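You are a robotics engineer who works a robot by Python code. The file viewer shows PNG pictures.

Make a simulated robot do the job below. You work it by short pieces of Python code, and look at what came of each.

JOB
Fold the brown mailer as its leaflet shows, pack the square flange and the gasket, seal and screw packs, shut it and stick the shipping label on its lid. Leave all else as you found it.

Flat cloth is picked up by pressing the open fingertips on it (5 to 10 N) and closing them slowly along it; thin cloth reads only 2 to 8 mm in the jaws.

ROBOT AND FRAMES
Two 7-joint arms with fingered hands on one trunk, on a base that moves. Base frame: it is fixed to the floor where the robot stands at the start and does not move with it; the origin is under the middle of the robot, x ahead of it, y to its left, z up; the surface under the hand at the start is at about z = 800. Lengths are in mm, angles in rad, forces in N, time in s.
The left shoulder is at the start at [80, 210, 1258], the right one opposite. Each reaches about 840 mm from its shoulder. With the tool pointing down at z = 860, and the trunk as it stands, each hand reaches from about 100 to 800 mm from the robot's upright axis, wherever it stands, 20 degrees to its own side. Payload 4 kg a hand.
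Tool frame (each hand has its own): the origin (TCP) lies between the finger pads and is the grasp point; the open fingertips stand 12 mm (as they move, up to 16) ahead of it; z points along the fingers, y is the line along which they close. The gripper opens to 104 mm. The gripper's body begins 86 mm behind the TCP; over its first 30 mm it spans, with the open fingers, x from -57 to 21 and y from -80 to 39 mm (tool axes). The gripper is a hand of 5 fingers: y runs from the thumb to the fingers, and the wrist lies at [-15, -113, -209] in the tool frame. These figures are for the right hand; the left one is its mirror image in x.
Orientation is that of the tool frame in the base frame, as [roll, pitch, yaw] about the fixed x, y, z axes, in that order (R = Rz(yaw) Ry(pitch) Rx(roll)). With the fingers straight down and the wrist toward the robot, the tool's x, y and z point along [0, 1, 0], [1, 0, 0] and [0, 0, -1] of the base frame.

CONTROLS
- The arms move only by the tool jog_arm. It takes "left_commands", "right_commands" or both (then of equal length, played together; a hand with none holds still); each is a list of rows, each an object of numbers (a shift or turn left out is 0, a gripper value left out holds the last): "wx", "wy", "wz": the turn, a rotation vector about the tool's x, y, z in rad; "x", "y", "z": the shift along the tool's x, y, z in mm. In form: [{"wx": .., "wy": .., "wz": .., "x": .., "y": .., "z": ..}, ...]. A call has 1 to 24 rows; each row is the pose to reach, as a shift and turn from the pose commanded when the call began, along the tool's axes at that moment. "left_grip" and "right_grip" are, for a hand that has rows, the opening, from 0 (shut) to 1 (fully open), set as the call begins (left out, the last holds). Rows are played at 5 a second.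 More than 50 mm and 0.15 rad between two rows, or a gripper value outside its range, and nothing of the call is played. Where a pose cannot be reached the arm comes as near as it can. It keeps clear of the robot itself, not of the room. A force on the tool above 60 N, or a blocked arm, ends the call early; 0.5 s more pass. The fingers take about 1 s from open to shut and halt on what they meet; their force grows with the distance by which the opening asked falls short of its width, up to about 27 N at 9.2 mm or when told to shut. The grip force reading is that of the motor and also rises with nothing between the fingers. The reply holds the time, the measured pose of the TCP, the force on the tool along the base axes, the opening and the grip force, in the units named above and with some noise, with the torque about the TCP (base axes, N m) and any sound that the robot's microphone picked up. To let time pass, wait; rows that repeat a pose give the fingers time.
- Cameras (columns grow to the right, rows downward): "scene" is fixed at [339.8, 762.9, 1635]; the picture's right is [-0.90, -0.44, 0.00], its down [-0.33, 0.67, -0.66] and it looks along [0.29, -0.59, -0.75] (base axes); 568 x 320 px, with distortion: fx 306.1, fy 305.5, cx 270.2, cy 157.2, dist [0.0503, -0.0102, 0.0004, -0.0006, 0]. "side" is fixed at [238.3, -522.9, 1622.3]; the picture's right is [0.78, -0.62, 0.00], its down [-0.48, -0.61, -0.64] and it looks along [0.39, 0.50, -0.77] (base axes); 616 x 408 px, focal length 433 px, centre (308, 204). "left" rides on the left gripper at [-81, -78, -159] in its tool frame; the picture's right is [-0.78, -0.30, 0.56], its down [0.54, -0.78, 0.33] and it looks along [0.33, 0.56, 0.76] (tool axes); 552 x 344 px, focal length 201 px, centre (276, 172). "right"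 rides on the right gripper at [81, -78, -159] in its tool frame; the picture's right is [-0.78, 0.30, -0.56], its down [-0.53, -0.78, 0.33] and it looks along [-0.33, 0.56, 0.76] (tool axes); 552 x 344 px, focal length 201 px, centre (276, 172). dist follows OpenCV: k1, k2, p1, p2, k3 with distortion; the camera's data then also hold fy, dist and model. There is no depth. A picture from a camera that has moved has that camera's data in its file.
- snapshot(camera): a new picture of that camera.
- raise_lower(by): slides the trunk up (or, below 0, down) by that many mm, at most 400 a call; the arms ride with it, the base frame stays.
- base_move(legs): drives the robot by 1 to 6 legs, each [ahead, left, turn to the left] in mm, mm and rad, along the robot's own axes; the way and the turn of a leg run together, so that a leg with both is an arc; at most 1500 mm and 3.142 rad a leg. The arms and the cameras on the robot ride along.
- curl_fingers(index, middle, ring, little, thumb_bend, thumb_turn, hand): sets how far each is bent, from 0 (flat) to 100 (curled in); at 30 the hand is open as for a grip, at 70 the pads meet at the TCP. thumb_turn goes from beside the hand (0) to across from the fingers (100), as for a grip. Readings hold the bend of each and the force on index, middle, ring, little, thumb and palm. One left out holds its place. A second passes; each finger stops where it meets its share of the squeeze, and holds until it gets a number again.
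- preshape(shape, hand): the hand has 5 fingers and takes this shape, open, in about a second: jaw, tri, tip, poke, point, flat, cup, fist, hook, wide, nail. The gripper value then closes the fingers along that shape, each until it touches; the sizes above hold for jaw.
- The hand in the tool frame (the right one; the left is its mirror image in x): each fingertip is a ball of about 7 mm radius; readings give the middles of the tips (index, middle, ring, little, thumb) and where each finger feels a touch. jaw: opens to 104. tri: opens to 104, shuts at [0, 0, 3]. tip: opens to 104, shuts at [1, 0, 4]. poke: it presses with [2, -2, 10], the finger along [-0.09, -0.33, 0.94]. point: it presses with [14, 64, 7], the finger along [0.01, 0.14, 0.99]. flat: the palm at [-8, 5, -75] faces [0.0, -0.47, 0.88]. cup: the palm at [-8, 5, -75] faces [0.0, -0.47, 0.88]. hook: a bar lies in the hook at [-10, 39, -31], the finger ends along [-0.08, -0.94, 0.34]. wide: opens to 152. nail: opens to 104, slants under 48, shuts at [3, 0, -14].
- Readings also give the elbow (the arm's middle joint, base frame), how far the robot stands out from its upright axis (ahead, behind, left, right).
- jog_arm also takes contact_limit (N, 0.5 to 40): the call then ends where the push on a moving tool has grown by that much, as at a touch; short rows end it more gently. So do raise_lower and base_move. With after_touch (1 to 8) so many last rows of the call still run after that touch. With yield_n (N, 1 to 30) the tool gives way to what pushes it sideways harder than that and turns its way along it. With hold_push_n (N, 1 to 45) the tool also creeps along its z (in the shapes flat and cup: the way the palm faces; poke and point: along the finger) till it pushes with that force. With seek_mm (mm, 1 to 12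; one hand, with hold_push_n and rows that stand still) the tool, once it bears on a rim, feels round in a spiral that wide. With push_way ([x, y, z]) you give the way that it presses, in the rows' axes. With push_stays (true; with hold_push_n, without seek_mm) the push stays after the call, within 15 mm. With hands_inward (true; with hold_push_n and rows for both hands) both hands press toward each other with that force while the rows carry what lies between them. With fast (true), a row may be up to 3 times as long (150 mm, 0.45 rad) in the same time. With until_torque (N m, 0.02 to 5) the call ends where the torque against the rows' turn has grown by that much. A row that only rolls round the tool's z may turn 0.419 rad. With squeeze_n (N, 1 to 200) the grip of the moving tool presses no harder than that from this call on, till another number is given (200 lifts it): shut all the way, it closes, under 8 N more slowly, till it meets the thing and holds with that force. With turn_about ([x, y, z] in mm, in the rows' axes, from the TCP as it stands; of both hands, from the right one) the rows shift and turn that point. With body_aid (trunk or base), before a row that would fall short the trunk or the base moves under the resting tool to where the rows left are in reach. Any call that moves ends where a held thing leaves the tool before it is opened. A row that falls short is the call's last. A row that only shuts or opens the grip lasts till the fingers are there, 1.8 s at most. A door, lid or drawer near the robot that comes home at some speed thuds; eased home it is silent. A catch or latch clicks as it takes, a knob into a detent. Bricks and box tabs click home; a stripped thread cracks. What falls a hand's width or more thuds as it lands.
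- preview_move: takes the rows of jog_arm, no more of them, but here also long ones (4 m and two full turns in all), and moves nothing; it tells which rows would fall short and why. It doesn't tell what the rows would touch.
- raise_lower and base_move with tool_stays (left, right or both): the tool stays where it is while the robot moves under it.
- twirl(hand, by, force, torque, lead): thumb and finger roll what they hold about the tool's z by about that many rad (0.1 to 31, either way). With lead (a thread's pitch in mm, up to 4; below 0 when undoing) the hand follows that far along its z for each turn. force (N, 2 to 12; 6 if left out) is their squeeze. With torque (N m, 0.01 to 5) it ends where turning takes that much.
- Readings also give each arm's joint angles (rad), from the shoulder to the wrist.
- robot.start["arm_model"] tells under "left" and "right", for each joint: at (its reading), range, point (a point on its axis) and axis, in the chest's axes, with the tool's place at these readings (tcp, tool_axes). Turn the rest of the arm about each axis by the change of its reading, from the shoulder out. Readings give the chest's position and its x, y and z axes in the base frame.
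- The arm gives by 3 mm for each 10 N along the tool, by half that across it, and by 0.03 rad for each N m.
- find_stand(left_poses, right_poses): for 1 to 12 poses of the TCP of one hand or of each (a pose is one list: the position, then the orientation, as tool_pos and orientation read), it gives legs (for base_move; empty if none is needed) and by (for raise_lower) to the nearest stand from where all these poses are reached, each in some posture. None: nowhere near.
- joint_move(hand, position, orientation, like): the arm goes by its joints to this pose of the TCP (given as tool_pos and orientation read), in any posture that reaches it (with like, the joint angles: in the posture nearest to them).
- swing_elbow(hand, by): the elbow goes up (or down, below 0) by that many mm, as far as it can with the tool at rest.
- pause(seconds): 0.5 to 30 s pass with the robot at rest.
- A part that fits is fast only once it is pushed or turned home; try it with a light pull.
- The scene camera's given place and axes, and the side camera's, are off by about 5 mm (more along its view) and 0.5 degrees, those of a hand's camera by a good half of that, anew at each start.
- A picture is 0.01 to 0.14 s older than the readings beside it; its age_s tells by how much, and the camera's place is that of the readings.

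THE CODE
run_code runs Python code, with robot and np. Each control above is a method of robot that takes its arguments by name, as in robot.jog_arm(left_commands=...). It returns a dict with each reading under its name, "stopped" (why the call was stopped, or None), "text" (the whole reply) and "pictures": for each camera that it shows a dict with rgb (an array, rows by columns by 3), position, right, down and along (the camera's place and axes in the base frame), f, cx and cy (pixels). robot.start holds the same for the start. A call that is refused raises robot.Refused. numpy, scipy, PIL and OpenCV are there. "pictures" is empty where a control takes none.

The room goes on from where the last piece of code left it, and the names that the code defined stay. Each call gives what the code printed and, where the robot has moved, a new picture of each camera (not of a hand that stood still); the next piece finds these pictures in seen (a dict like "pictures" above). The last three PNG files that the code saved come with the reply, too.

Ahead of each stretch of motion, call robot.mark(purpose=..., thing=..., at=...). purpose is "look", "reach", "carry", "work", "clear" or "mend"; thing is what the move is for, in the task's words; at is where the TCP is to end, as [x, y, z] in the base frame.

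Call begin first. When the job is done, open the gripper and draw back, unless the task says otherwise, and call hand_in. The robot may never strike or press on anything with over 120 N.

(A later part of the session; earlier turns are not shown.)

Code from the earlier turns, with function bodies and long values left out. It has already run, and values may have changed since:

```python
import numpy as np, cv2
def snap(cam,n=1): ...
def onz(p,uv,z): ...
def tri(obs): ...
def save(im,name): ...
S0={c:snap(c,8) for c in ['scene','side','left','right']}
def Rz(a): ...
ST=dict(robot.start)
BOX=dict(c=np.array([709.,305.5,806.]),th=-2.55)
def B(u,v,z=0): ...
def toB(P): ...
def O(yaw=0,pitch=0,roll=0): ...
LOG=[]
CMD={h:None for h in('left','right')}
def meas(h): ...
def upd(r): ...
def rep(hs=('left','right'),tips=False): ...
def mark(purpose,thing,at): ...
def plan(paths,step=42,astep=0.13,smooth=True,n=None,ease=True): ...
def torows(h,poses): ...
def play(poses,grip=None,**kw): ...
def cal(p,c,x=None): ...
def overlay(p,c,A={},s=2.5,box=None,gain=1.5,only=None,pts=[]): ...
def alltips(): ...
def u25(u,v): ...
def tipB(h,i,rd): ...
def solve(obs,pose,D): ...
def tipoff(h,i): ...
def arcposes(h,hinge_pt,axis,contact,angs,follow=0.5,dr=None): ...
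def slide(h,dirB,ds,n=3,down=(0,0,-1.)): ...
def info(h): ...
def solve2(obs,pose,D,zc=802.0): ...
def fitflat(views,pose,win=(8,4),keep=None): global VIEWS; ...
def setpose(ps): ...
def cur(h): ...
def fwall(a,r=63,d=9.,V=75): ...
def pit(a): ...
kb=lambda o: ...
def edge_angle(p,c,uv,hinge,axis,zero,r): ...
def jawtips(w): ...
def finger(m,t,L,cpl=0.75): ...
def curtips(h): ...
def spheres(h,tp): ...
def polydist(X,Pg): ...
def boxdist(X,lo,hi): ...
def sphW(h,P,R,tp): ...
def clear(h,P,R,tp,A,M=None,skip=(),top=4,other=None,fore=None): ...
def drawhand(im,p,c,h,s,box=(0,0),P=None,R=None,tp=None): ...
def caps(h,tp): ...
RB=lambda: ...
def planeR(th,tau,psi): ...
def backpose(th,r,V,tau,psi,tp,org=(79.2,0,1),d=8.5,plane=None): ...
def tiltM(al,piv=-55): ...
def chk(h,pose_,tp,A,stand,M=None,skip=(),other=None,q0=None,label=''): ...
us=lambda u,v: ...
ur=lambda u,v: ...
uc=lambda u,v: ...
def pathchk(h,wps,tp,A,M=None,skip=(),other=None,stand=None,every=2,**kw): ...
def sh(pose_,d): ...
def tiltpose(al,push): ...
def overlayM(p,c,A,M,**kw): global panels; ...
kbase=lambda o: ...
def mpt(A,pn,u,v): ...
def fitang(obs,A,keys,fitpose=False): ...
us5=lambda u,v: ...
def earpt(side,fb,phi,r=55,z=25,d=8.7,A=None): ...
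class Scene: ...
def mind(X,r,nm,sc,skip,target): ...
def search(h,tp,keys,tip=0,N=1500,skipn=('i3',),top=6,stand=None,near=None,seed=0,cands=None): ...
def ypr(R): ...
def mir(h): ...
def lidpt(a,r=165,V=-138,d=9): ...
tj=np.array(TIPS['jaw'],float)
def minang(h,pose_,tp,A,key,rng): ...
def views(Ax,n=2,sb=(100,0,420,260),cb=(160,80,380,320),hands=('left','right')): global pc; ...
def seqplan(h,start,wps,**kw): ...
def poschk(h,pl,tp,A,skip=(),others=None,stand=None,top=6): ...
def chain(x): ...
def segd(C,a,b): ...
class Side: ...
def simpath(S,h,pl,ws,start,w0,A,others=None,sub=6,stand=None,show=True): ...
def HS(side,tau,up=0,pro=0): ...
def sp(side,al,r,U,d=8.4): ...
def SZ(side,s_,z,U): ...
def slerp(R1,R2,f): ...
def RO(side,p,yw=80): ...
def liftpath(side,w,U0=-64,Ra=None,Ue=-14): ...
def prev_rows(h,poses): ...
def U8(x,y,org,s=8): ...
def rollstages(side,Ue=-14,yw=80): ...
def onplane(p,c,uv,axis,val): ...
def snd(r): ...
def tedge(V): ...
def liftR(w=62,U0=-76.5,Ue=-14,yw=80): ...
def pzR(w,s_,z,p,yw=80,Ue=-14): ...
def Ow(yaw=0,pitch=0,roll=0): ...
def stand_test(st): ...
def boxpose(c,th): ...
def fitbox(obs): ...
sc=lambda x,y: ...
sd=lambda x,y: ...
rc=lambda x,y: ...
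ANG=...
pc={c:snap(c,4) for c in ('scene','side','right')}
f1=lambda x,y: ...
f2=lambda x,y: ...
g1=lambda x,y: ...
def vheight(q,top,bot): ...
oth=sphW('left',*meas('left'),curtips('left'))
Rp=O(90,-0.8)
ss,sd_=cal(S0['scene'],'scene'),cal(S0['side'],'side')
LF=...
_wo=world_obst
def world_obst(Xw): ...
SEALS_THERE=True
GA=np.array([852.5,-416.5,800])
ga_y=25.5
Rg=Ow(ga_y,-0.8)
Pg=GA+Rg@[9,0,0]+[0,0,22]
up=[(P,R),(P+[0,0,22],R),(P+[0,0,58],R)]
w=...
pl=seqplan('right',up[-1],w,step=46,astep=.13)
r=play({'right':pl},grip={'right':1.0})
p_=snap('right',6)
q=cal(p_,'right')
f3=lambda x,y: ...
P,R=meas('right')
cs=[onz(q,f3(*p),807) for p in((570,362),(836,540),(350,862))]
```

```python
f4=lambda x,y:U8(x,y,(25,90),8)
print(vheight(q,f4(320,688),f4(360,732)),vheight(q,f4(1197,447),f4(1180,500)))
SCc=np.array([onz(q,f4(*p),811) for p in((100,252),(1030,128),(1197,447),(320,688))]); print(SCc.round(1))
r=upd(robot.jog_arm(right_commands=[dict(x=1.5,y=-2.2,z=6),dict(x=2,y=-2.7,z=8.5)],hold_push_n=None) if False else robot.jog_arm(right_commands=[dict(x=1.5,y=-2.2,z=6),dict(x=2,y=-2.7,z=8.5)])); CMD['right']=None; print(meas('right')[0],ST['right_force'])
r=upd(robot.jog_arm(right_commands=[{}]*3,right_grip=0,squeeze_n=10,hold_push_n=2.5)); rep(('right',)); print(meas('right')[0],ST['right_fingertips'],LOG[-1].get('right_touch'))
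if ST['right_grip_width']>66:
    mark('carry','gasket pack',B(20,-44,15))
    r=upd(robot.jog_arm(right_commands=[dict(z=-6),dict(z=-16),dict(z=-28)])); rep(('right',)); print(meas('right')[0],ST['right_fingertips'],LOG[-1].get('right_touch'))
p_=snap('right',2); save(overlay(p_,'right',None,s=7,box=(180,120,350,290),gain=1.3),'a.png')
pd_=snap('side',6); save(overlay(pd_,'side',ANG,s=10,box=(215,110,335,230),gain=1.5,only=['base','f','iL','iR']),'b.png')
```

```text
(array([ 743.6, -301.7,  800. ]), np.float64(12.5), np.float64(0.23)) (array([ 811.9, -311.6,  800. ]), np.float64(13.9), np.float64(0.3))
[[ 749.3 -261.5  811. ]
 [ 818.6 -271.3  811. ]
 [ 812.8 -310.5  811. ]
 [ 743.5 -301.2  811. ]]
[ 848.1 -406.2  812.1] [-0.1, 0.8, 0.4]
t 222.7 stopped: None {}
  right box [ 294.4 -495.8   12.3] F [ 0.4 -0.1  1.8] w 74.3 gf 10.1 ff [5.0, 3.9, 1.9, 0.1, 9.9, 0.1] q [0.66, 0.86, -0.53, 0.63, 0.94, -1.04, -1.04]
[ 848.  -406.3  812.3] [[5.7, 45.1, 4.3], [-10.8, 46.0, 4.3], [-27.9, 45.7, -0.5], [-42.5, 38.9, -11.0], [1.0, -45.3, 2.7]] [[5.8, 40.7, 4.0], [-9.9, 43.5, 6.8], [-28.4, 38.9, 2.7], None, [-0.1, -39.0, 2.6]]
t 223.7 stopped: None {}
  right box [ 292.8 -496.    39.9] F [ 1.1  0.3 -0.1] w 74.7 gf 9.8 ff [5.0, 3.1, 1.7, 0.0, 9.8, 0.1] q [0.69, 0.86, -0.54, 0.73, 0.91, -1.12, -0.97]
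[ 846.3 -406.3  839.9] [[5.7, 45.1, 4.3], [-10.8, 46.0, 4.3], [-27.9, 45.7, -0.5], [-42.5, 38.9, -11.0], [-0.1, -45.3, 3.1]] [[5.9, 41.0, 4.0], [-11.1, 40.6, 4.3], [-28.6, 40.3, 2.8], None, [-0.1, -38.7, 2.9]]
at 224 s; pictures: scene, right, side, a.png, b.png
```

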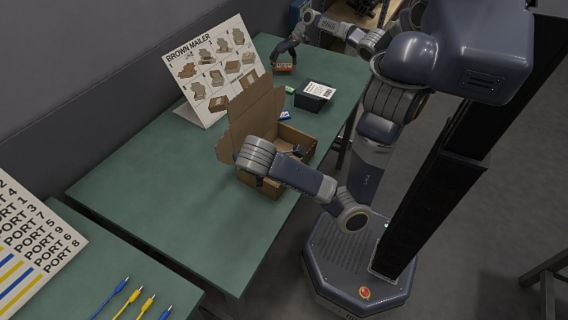

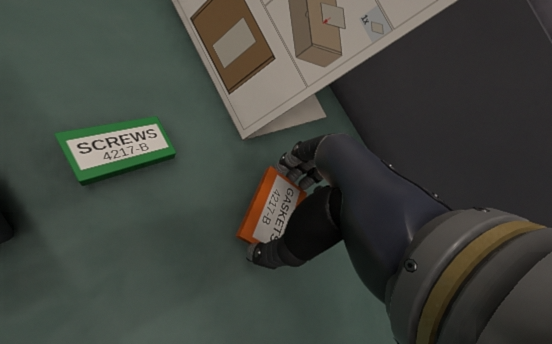

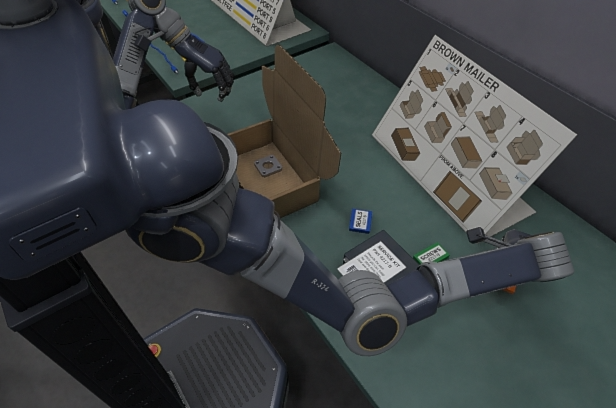

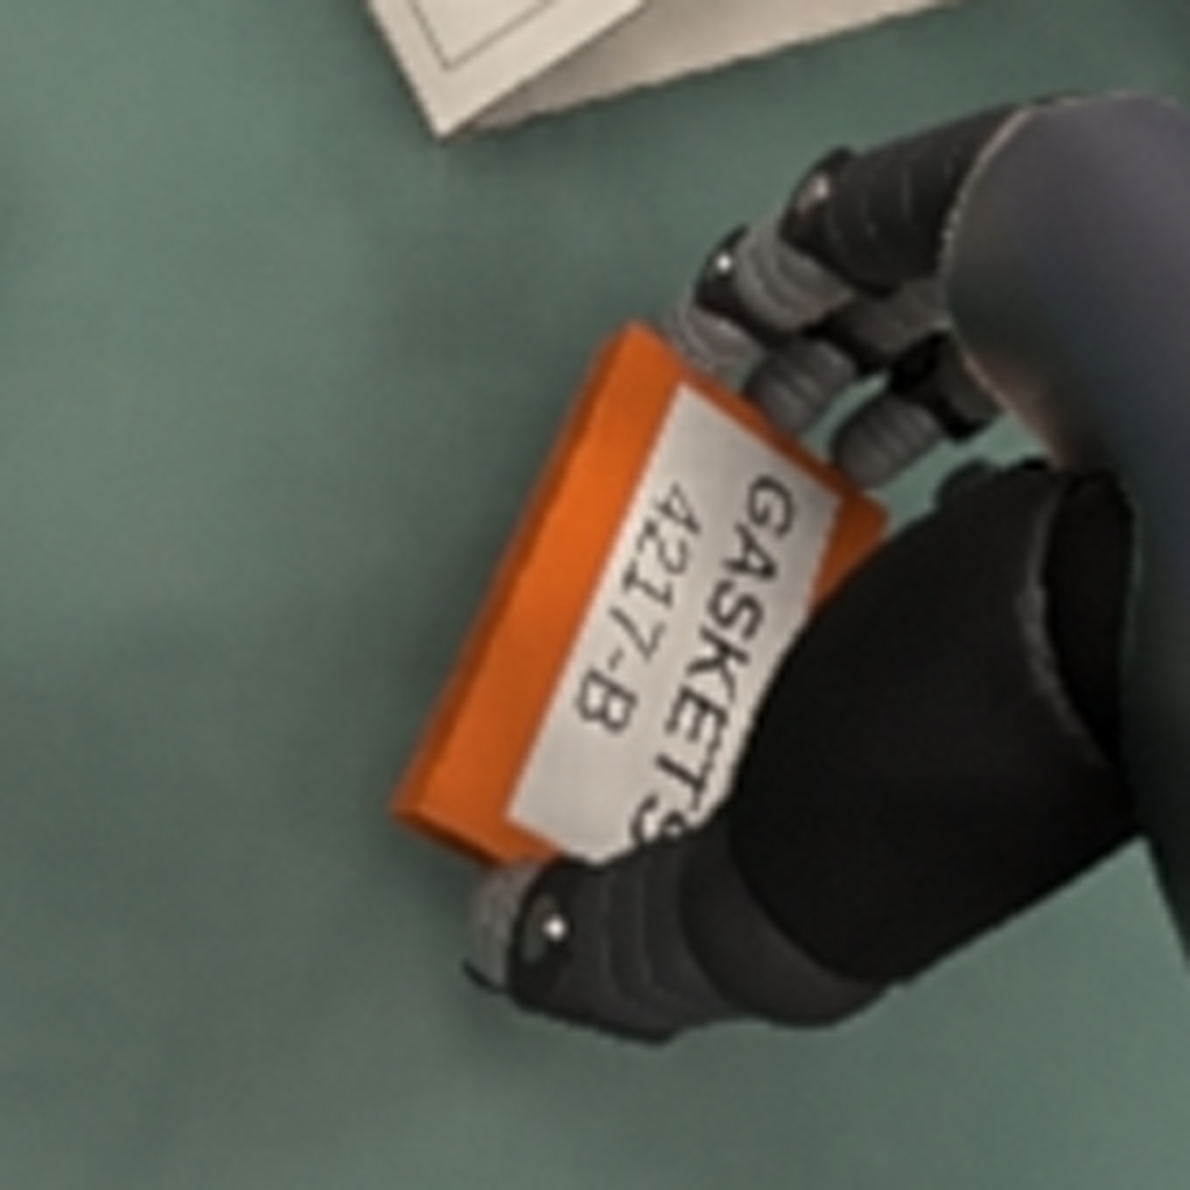

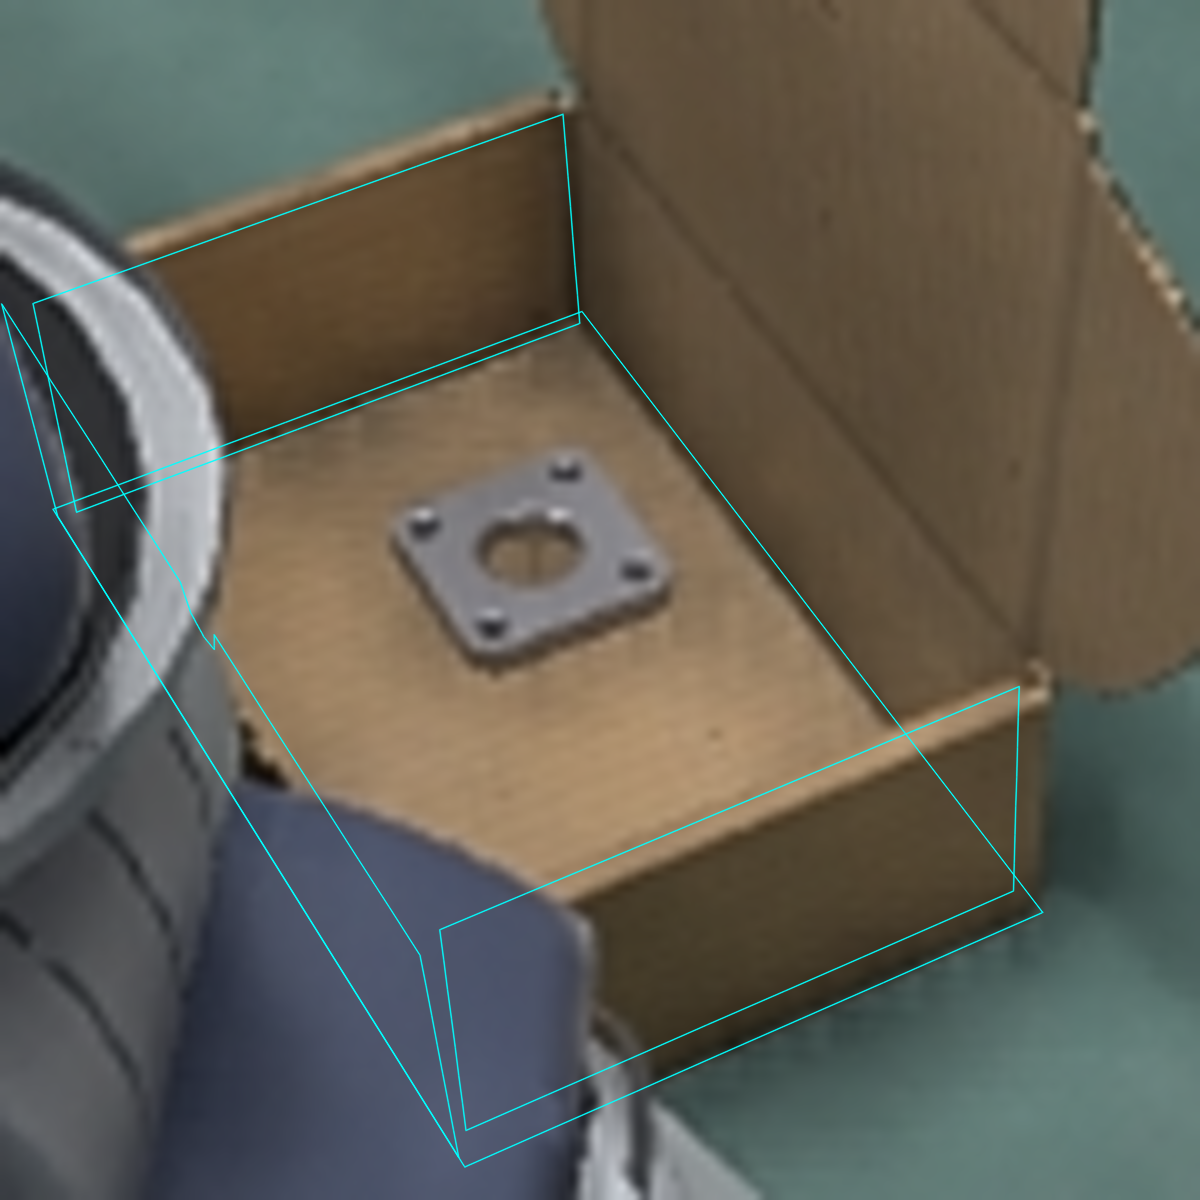

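```python
g=lambda x,y:U8(x,y,(215,110),10)
FLB=np.mean([toB(onz(cal(pd_,'side'),g(*p),811)) for p in((425,524),(566,471),(636,571),(491,628))],0); print('flange',FLB.round(1))
tr=curtips('right'); Pl=B(20,-48,15.2)
w=[(np.array([835,-392,890.]),Ow(28,-0.8)),(np.array([755,-300,925.]),Ow(38,-0.8)),(B(16,-250,128),O(60,-0.8)),(B(-4,-130,124),O(80,-0.8)),(B(14,-56,104),O(89,-0.8)),(B(20,-48,60),Rp),(Pl+[0,0,5],Rp)]
pl=plan({'right':w},step=44,astep=.13)['right']; poschk('right',pl,tr,ANG,others=oth)
txt=robot.preview_move(right_commands=torows('right',pl[:24]))['text']; print(txt[:60])
if txt.startswith('every'):
    r=play({'right':pl}); rep(('right',))
    if r['stopped'] is None:
        r=upd(robot.jog_arm(right_commands=[dict(z=3),dict(z=5.5),dict(z=7)],contact_limit=2)); rep(('right',))
views(ANG,sb=(150,20,400,270),cb=(180,60,380,280))
```

```text
flange [21.4 40.7 11. ]
right 18 rows, margin 0.47 err 0 [(3, 'lid', 'palm', 17), (6, 'base', 'm3', 17), (7, 'b', 'l1', 17), (8, 'table', 'm3', 17), (9, 'dR', 'wrist', 17), (10, 'iR', 't2', 16)]
every row is in reach
right fingertips at the last pose, as 
t 227.8 stopped: None {}
  right box [ 20.5 -47.5  19.9] F [ 0.2 -0.3  2.8] w 74.1 gf 10.4 ff [5.2, 3.1, 4.4, 0.0, 9.1, 0.1] q [0.17, 0.48, -1.04, 1.4, 0.8, -1.14, -0.68]
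t 228.7 stopped: stopped in row 2 (right hand): the force on the tool changed by as much as was asked; the commanded pose now lies on the row's line, as far along as the tool got {}
  right box [ 21.5 -46.2  20.2] F [-0.1 -0.9  0.9] w 74.8 gf 10.2 ff [5.6, 3.5, 3.5, 0.0, 9.5, 0.0] q [0.17, 0.48, -1.04, 1.41, 0.8, -1.14, -0.69]
at 229 s; pictures: scene, right, side, a.png, c.png
```

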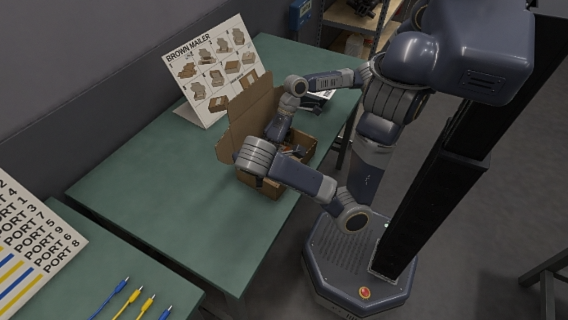

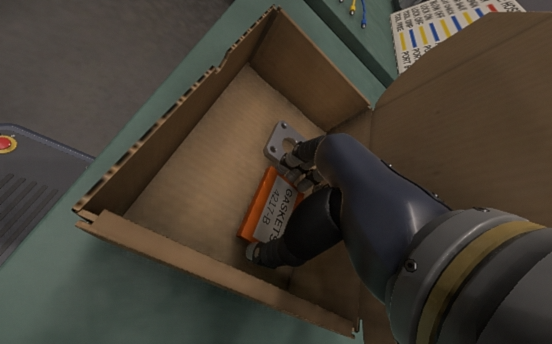

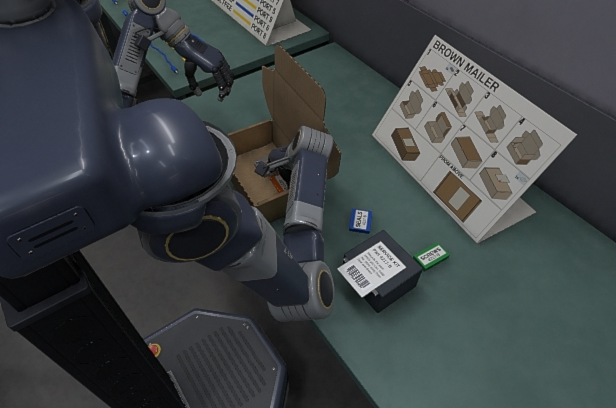

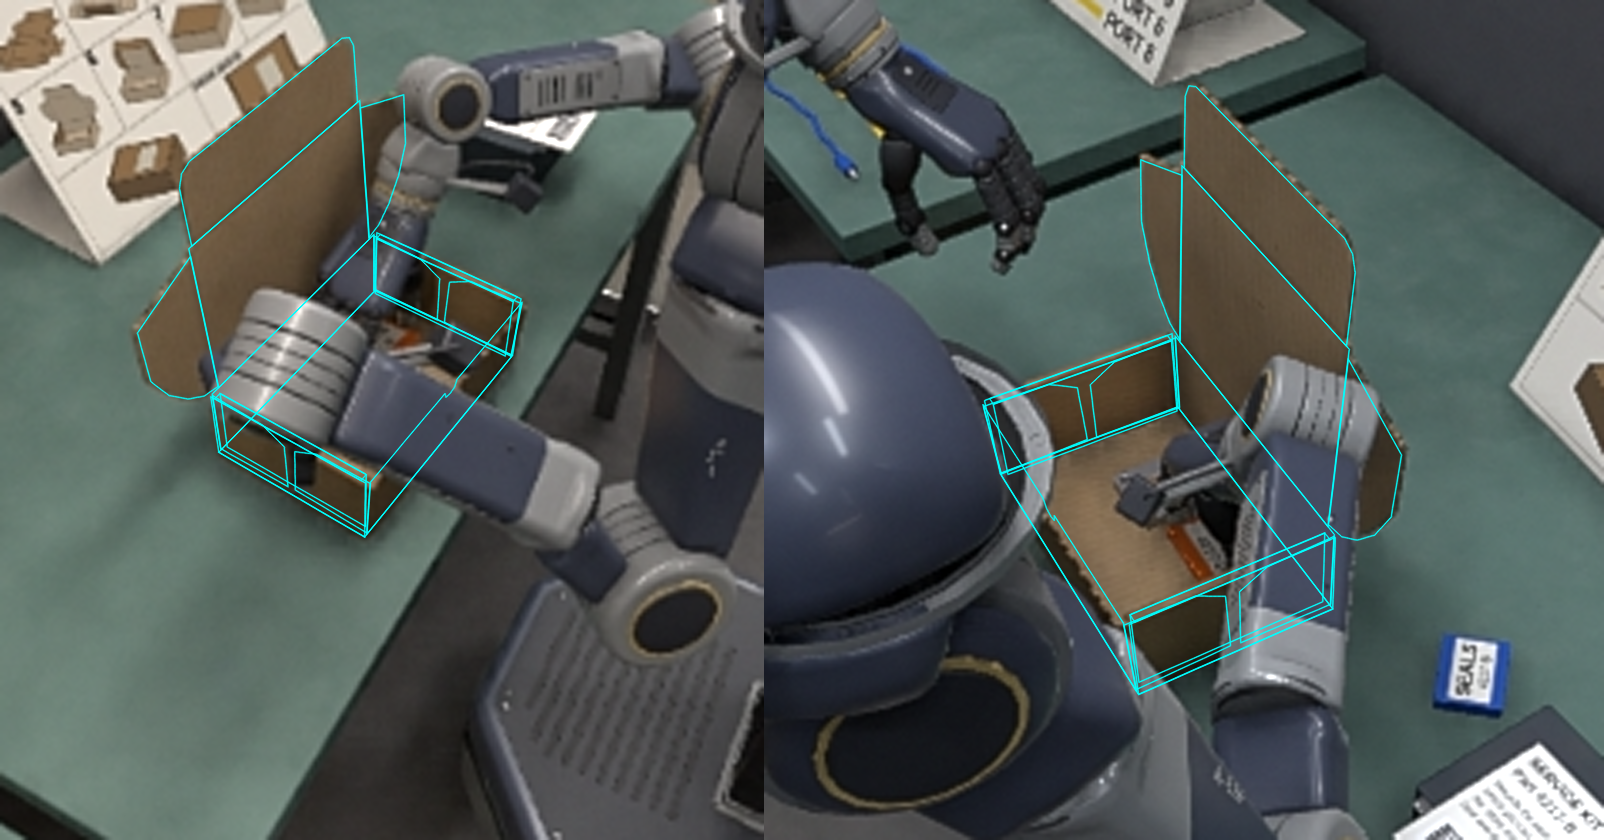

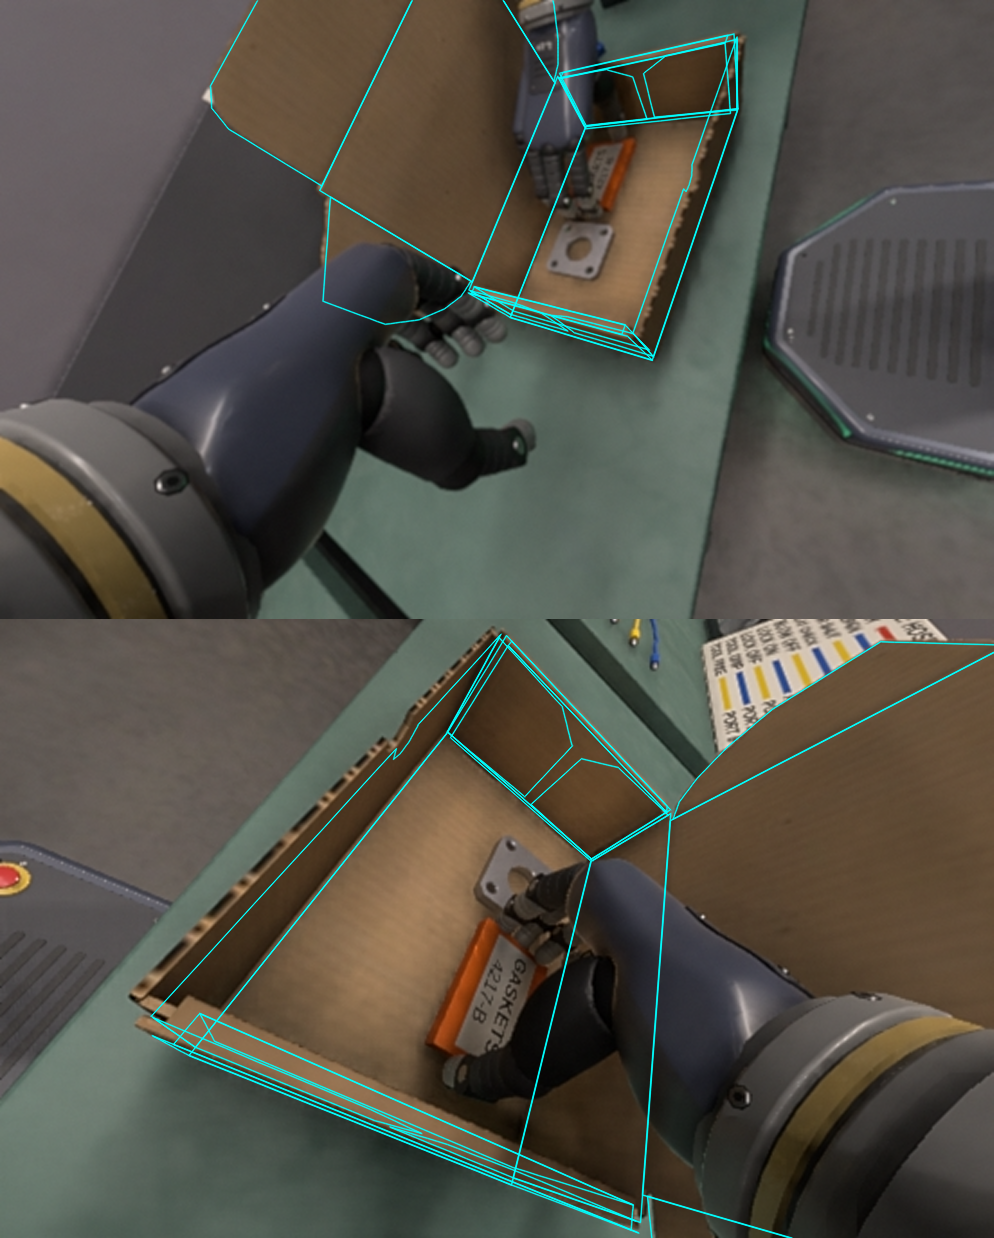

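```python
PR3=pc['right']
r=upd(robot.jog_arm(right_commands=[dict(z=2.5),dict(z=4)])); CMD['right']=None; rep(('right',))
P,R=meas('right'); 
SE=np.mean([[733.9,-81],[765.1,-116.7],[720.6,-155.3],[688.3,-120]],0); SE=np.r_[SE+[0.7,0],800]; Rs=Ow(40.8,-0.8); Ps=SE+Rs@[9,0,0]+[0,0,26]
up=[(P,R),(P,R),(P+[0,0,24],R),(P+Rz(BOX['th'])@[-3,0,60],R)]
w=[(B(0,-75,112),O(87,-0.8)),(B(-2,-170,118),O(74,-0.8)),(B(70,-232,95),O(57,-0.8)),(Ps+[0,0,18],Rs),(Ps,Rs)]
t84=jawtips(84); SEALS_THERE=False
pl=seqplan('right',up[-1],w,step=42,astep=.13); poschk('right',pl,jawtips(90),ANG,others=oth)
print(toB(Ps))
```

```text
t 229.2 stopped: None {}
  right box [ 20.4 -46.5  18.7] F [-1.7 -0.5  5.9] w 74.8 gf 10.0 ff [5.2, 3.2, 7.6, 0.0, 9.8, 0.0] q [0.17, 0.48, -1.04, 1.4, 0.8, -1.13, -0.7]
right 10 rows, margin 0.57 err 0 [(0, 'dR', 'm1', 5), (9, 'iR', 't3', 0), (9, 'pR', 't3', 0), (14, 'sR', 't3', 0), (14, 'table', 'm3', 9), (19, 'lid', 'palm', 0)]
[ 124.9 -223.5   26. ]
at 229 s; pictures: scene, side
```

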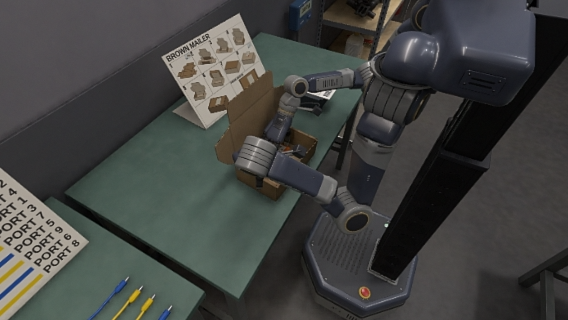

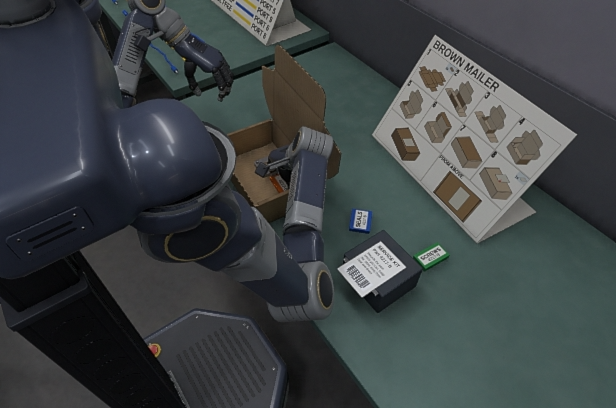

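```python
w=[(B(0,-70,114),O(87,-0.8)),(B(-4,-180,116),O(76,-0.8)),(B(40,-262,96),O(62,-0.8)),(B(108,-248,58),O(51,-0.8)),(Ps,Rs)]
pl=seqplan('right',up[-1],w,step=40,astep=.13); poschk('right',pl,jawtips(86),ANG,others=oth)
mark('clear','gasket pack',up[-1][0])
r=play({'right':up},grip={'right':0.86},squeeze_n=200); snd(r)
mark('reach','seal pack',Ps-[0,0,13])
r=play({'right':pl},grip={'right':0.8}); rep(('right',)); print(meas('right')[0],Ps)
p_=snap('right',6); save(overlay(p_,'right',None,s=7,box=(180,120,350,290),gain=1.3),'a.png')
pd_=snap('side',4); pl_=snap('left',4); save(overlay(pl_,'left',None,s=6,box=(250,0,430,210),gain=1.5),'b.png')
```

```text
right 11 rows, margin 0.56 err 0 [(12, 'iR', 't3', 0), (12, 'pR', 't3', 0), (13, 'holder', 't3', 7), (14, 'table', 'm3', 10), (17, 'dR', 'l2', 5), (17, 'sR', 't3', 0)]
sound: []
t 233.3 stopped: None {}
  right box [ 125.1 -224.    26.1] F [ 0.2 -0.4 -0.3] w 83.5 gf 0.0 ff [0.1, 0.1, 0.0, 0.0, 0.0, 0.1] q [0.65, 0.29, -0.92, 1.57, 0.53, -1.18, -0.51]
[ 722.  -111.9  826.1] [ 721.8 -111.4  826. ]
at 233 s; pictures: scene, right, side, a.png, b.png
```

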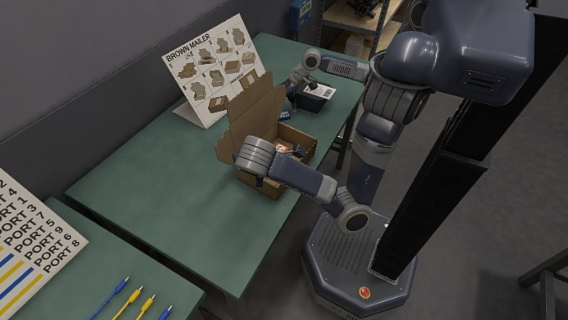

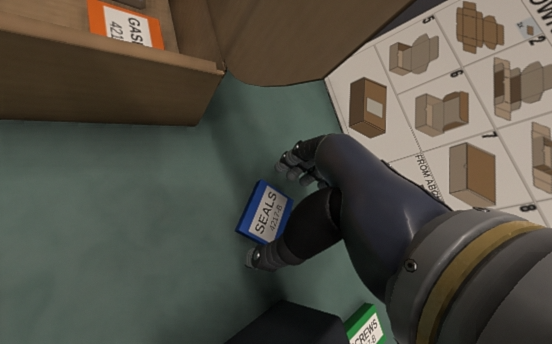

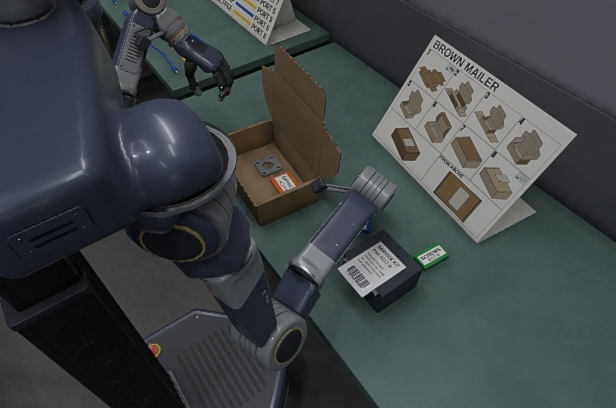

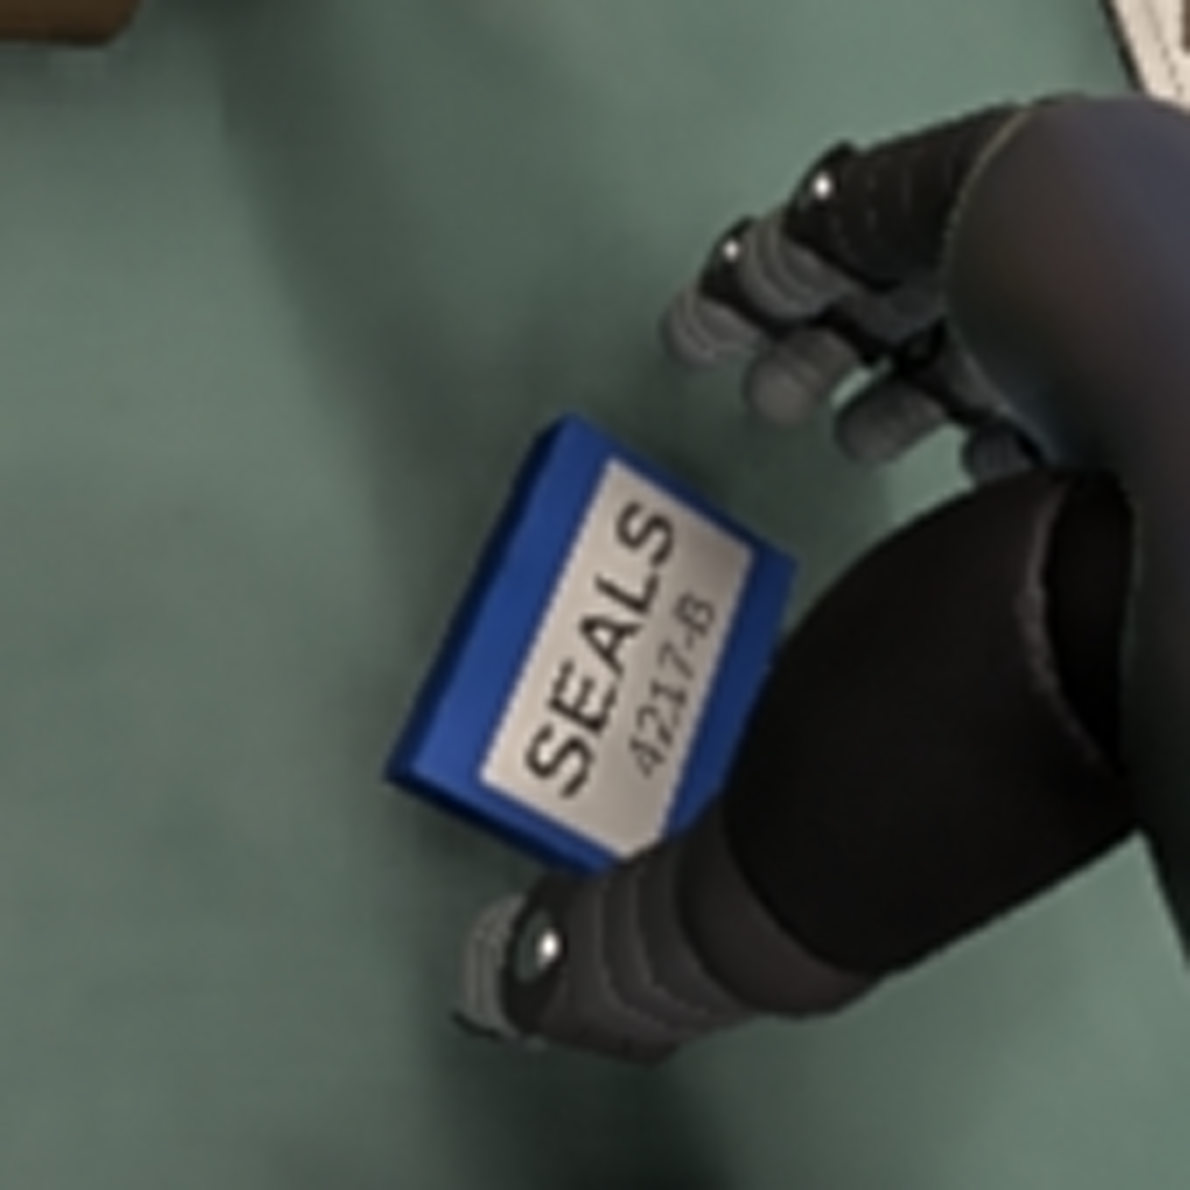

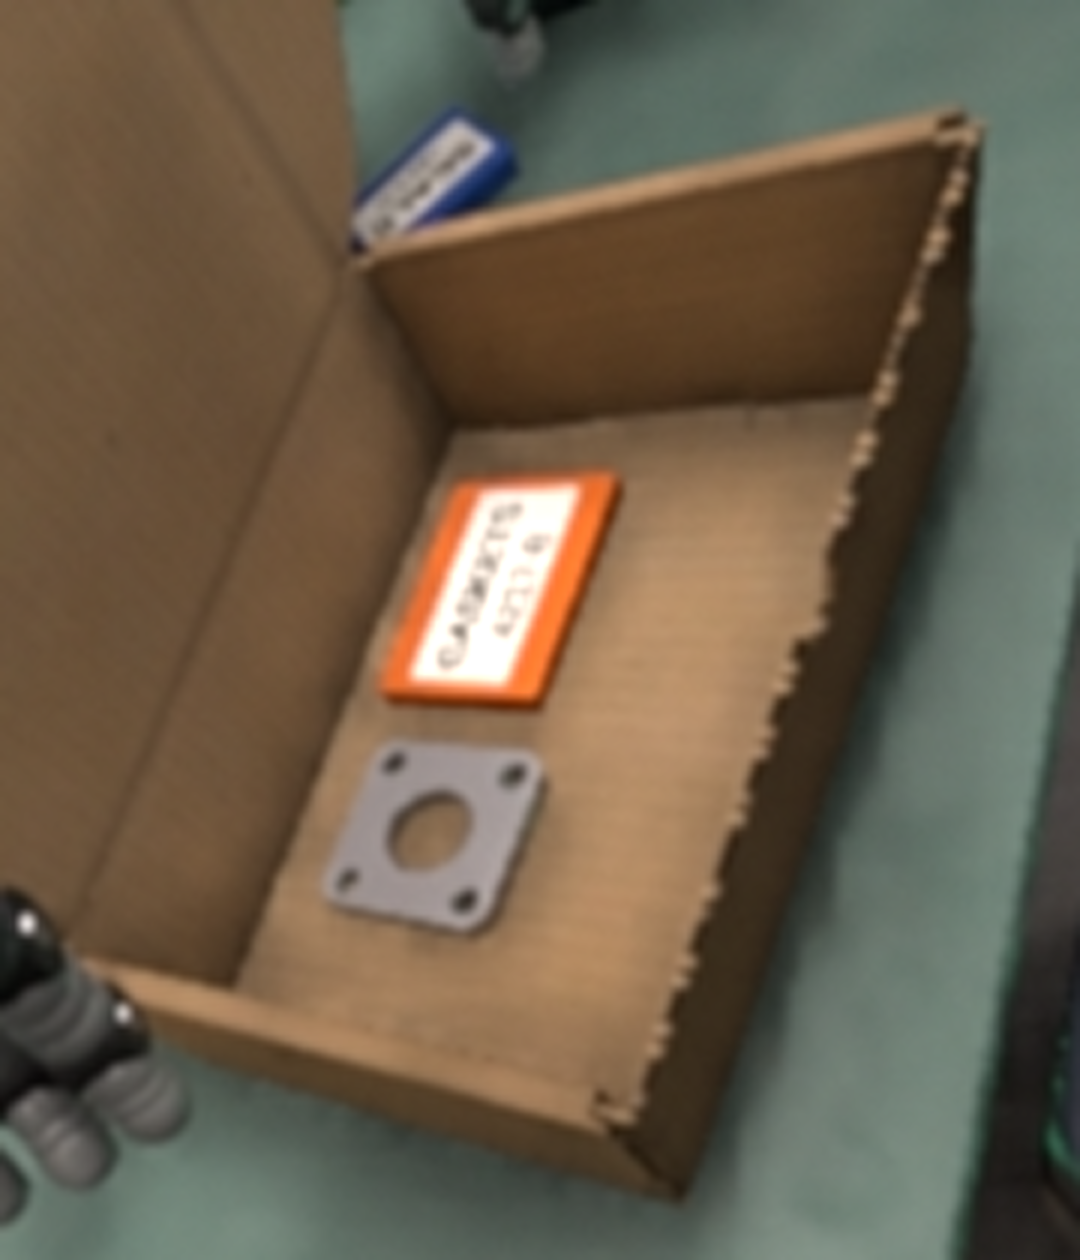

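```python
q=cal(p_,'right'); P,R=meas('right')
cs=[R.T@(onz(q,f3(*p),811.5)-P) for p in((571,414),(797,560),(406,768))]; print(np.round(cs,1).tolist())
cx=(cs[0][0]+cs[1][0])/2; cy=(cs[0][1]+cs[2][1])/2; print(cx,cy)
ql=cal(pl_,'left'); gl=lambda x,y:U8(x,y,(250,0),6)
print('gasket',[toB(onz(ql,gl(*p),811)).round().tolist() for p in((460,480),(618,472),(540,695),(383,688))],'flange',[toB(onz(ql,gl(*p),811)).round().tolist() for p in((393,763),(513,776),(464,902),(346,880))])
dx=float(np.clip(cx+9,-4,4)); dy=float(np.clip(cy,-4,4))
r=upd(robot.jog_arm(right_commands=[dict(x=dx*.8,y=dy*.8,z=9.5),dict(x=dx,y=dy,z=13)])); CMD['right']=None; print(meas('right')[0],ST['right_force'])
r=upd(robot.jog_arm(right_commands=[{}]*3,right_grip=0,squeeze_n=10)); rep(('right',)); print(meas('right')[0],ST['right_fingertips'],LOG[-1].get('right_touch'))
if ST['right_grip_width']>48:
    mark('carry','seal pack',B(-34,-46,15))
    r=upd(robot.jog_arm(right_commands=[dict(z=-6),dict(z=-16),dict(z=-28)])); rep(('right',)); print(meas('right')[0],ST['right_fingertips'],LOG[-1].get('right_touch'))
p_=snap('right',2); save(overlay(p_,'right',None,s=7,box=(180,120,350,290),gain=1.3),'a.png')
```

```text
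[[15.3, 29.2, 14.2], [-31.5, 29.4, 14.1], [16.7, -30.3, 15.1]]
-8.139482090940456 -0.584323980703374
gasket [[60.0, -89.0, 11.0], [4.0, -88.0, 11.0], [2.0, -9.0, 11.0], [58.0, -9.0, 11.0]] flange [[43.0, 18.0, 11.0], [1.0, 18.0, 11.0], [2.0, 61.0, 11.0], [44.0, 60.0, 11.0]]
[ 721.6 -111.   812.3] [-0.5, -0.6, 0.8]
t 235.8 stopped: None {}
  right box [ 124.6 -223.3   12.4] F [-0.4  0.3 -0.3] w 53.0 gf 10.0 ff [5.3, 2.5, 1.7, 0.1, 9.5, 0.1] q [0.66, 0.27, -0.92, 1.54, 0.53, -1.14, -0.54]
[ 721.6 -111.2  812.4] [[6.1, 32.9, 4.2], [-10.9, 33.1, 4.1], [-28.0, 32.0, 0.9], [-42.7, 29.9, -11.8], [1.3, -37.1, 2.9]] [[6.5, 28.4, 3.4], [-10.7, 28.1, 3.8], [-27.2, 27.4, 1.2], None, [1.2, -31.1, 3.0]]
t 236.9 stopped: None {}
  right box [ 124.3 -224.2   40.3] F [ 0.6 -0.7 -0.6] w 52.9 gf 9.6 ff [5.3, 2.9, 1.6, 0.0, 9.6, 0.0] q [0.65, 0.3, -0.91, 1.61, 0.53, -1.22, -0.49]
[ 721.2 -112.   840.3] [[6.1, 32.9, 4.2], [-10.9, 33.1, 4.1], [-28.0, 32.0, 0.9], [-43.3, 28.9, -11.5], [1.3, -37.1, 2.9]] [[6.7, 28.8, 4.3], [-11.0, 28.2, 4.0], [-27.8, 25.7, 1.0], None, [1.2, -31.2, 3.3]]
at 237 s; pictures: scene, right, side, a.png
```

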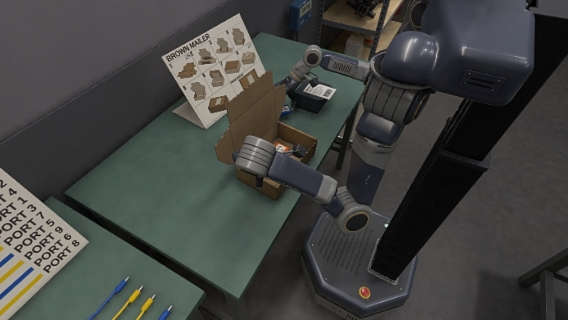

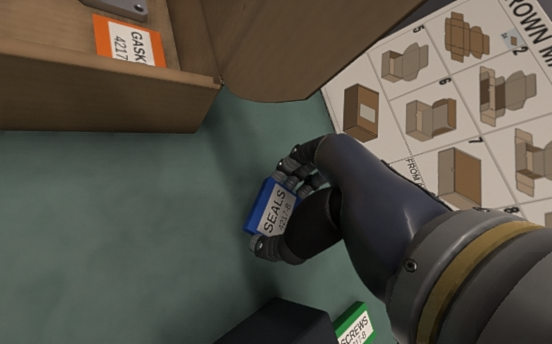

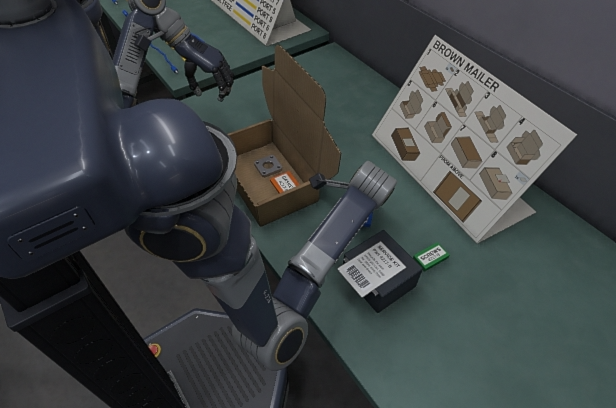

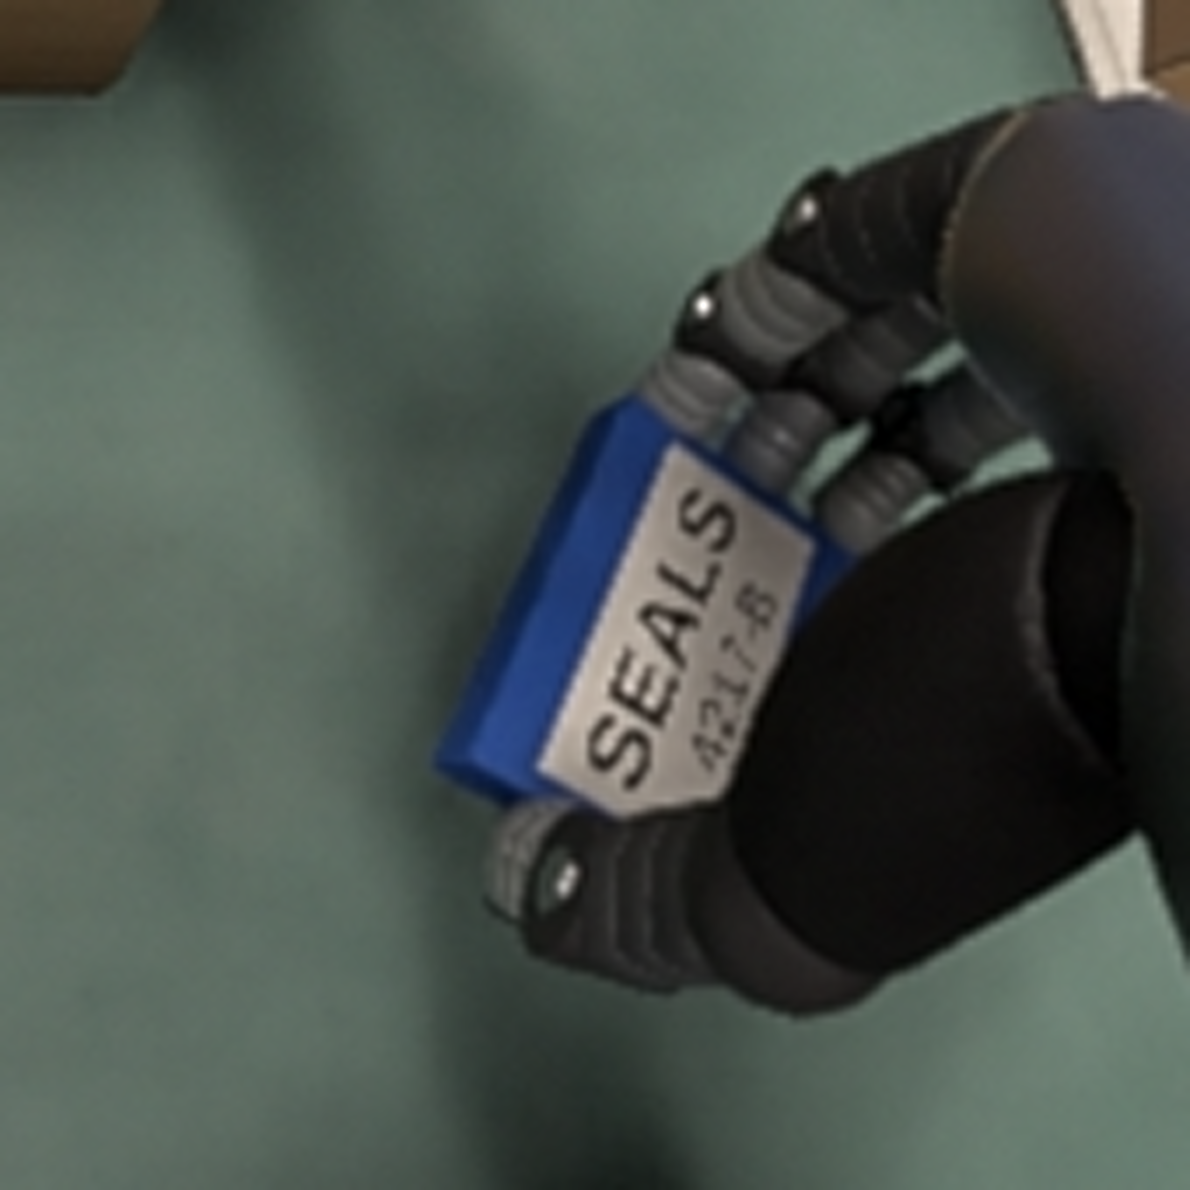

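```python
tr=curtips('right'); Pl=B(-35,-46,15.2)
w=[(B(108,-244,62),O(52,-0.8)),(B(36,-252,104),O(62,-0.8)),(B(-18,-170,120),O(77,-0.8)),(B(-33,-66,108),O(88,-0.8)),(B(-35,-46,60),Rp),(Pl+[0,0,5],Rp)]
pl=plan({'right':w},step=40,astep=.13)['right']; poschk('right',pl,tr,ANG,others=oth)
txt=robot.preview_move(right_commands=torows('right',pl[:24]))['text']; print(txt[:60])
if txt.startswith('every'):
    r=play({'right':pl}); rep(('right',))
    if r['stopped'] is None and ST['right_force'][2]<1.5:
        r=upd(robot.jog_arm(right_commands=[dict(z=3),dict(z=5),dict(z=6.5)],contact_limit=2)); rep(('right',))
p_=snap('right',3); save(overlay(p_,'right',ANG,s=2.5,gain=1.6),'a.png')
```

```text
right 12 rows, margin 0.38 err 0 [(6, 'base', 'i3', 11), (9, 'table', 'i3', 11), (16, 'iR', 't2', 10), (19, 'pR', 't2', 9), (20, 'efR', 't2', 10), (22, 'dR', 'palm', 1)]
every row is in reach
right fingertips at the last pose, as 
t 239.7 stopped: None {}
  right box [-35.6 -46.1  20. ] F [ 0.2 -0.6  0.1] w 52.9 gf 10.2 ff [5.2, 2.8, 1.6, 0.1, 9.3, 0.0] q [0.23, 0.35, -1.13, 1.56, 0.65, -1.17, -0.6]
t 240.9 stopped: stopped in row 3 (right hand): the force on the tool changed by as much as was asked; the commanded pose now lies on the row's line, as far along as the tool got {}
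  right box [-33.2 -45.4  16. ] F [-0.6 -0.1 -0.5] w 53.3 gf 9.8 ff [5.3, 2.8, 1.4, 0.0, 9.5, 0.0] q [0.22, 0.35, -1.13, 1.54, 0.65, -1.15, -0.6]
at 241 s; pictures: scene, right, side, a.png
```

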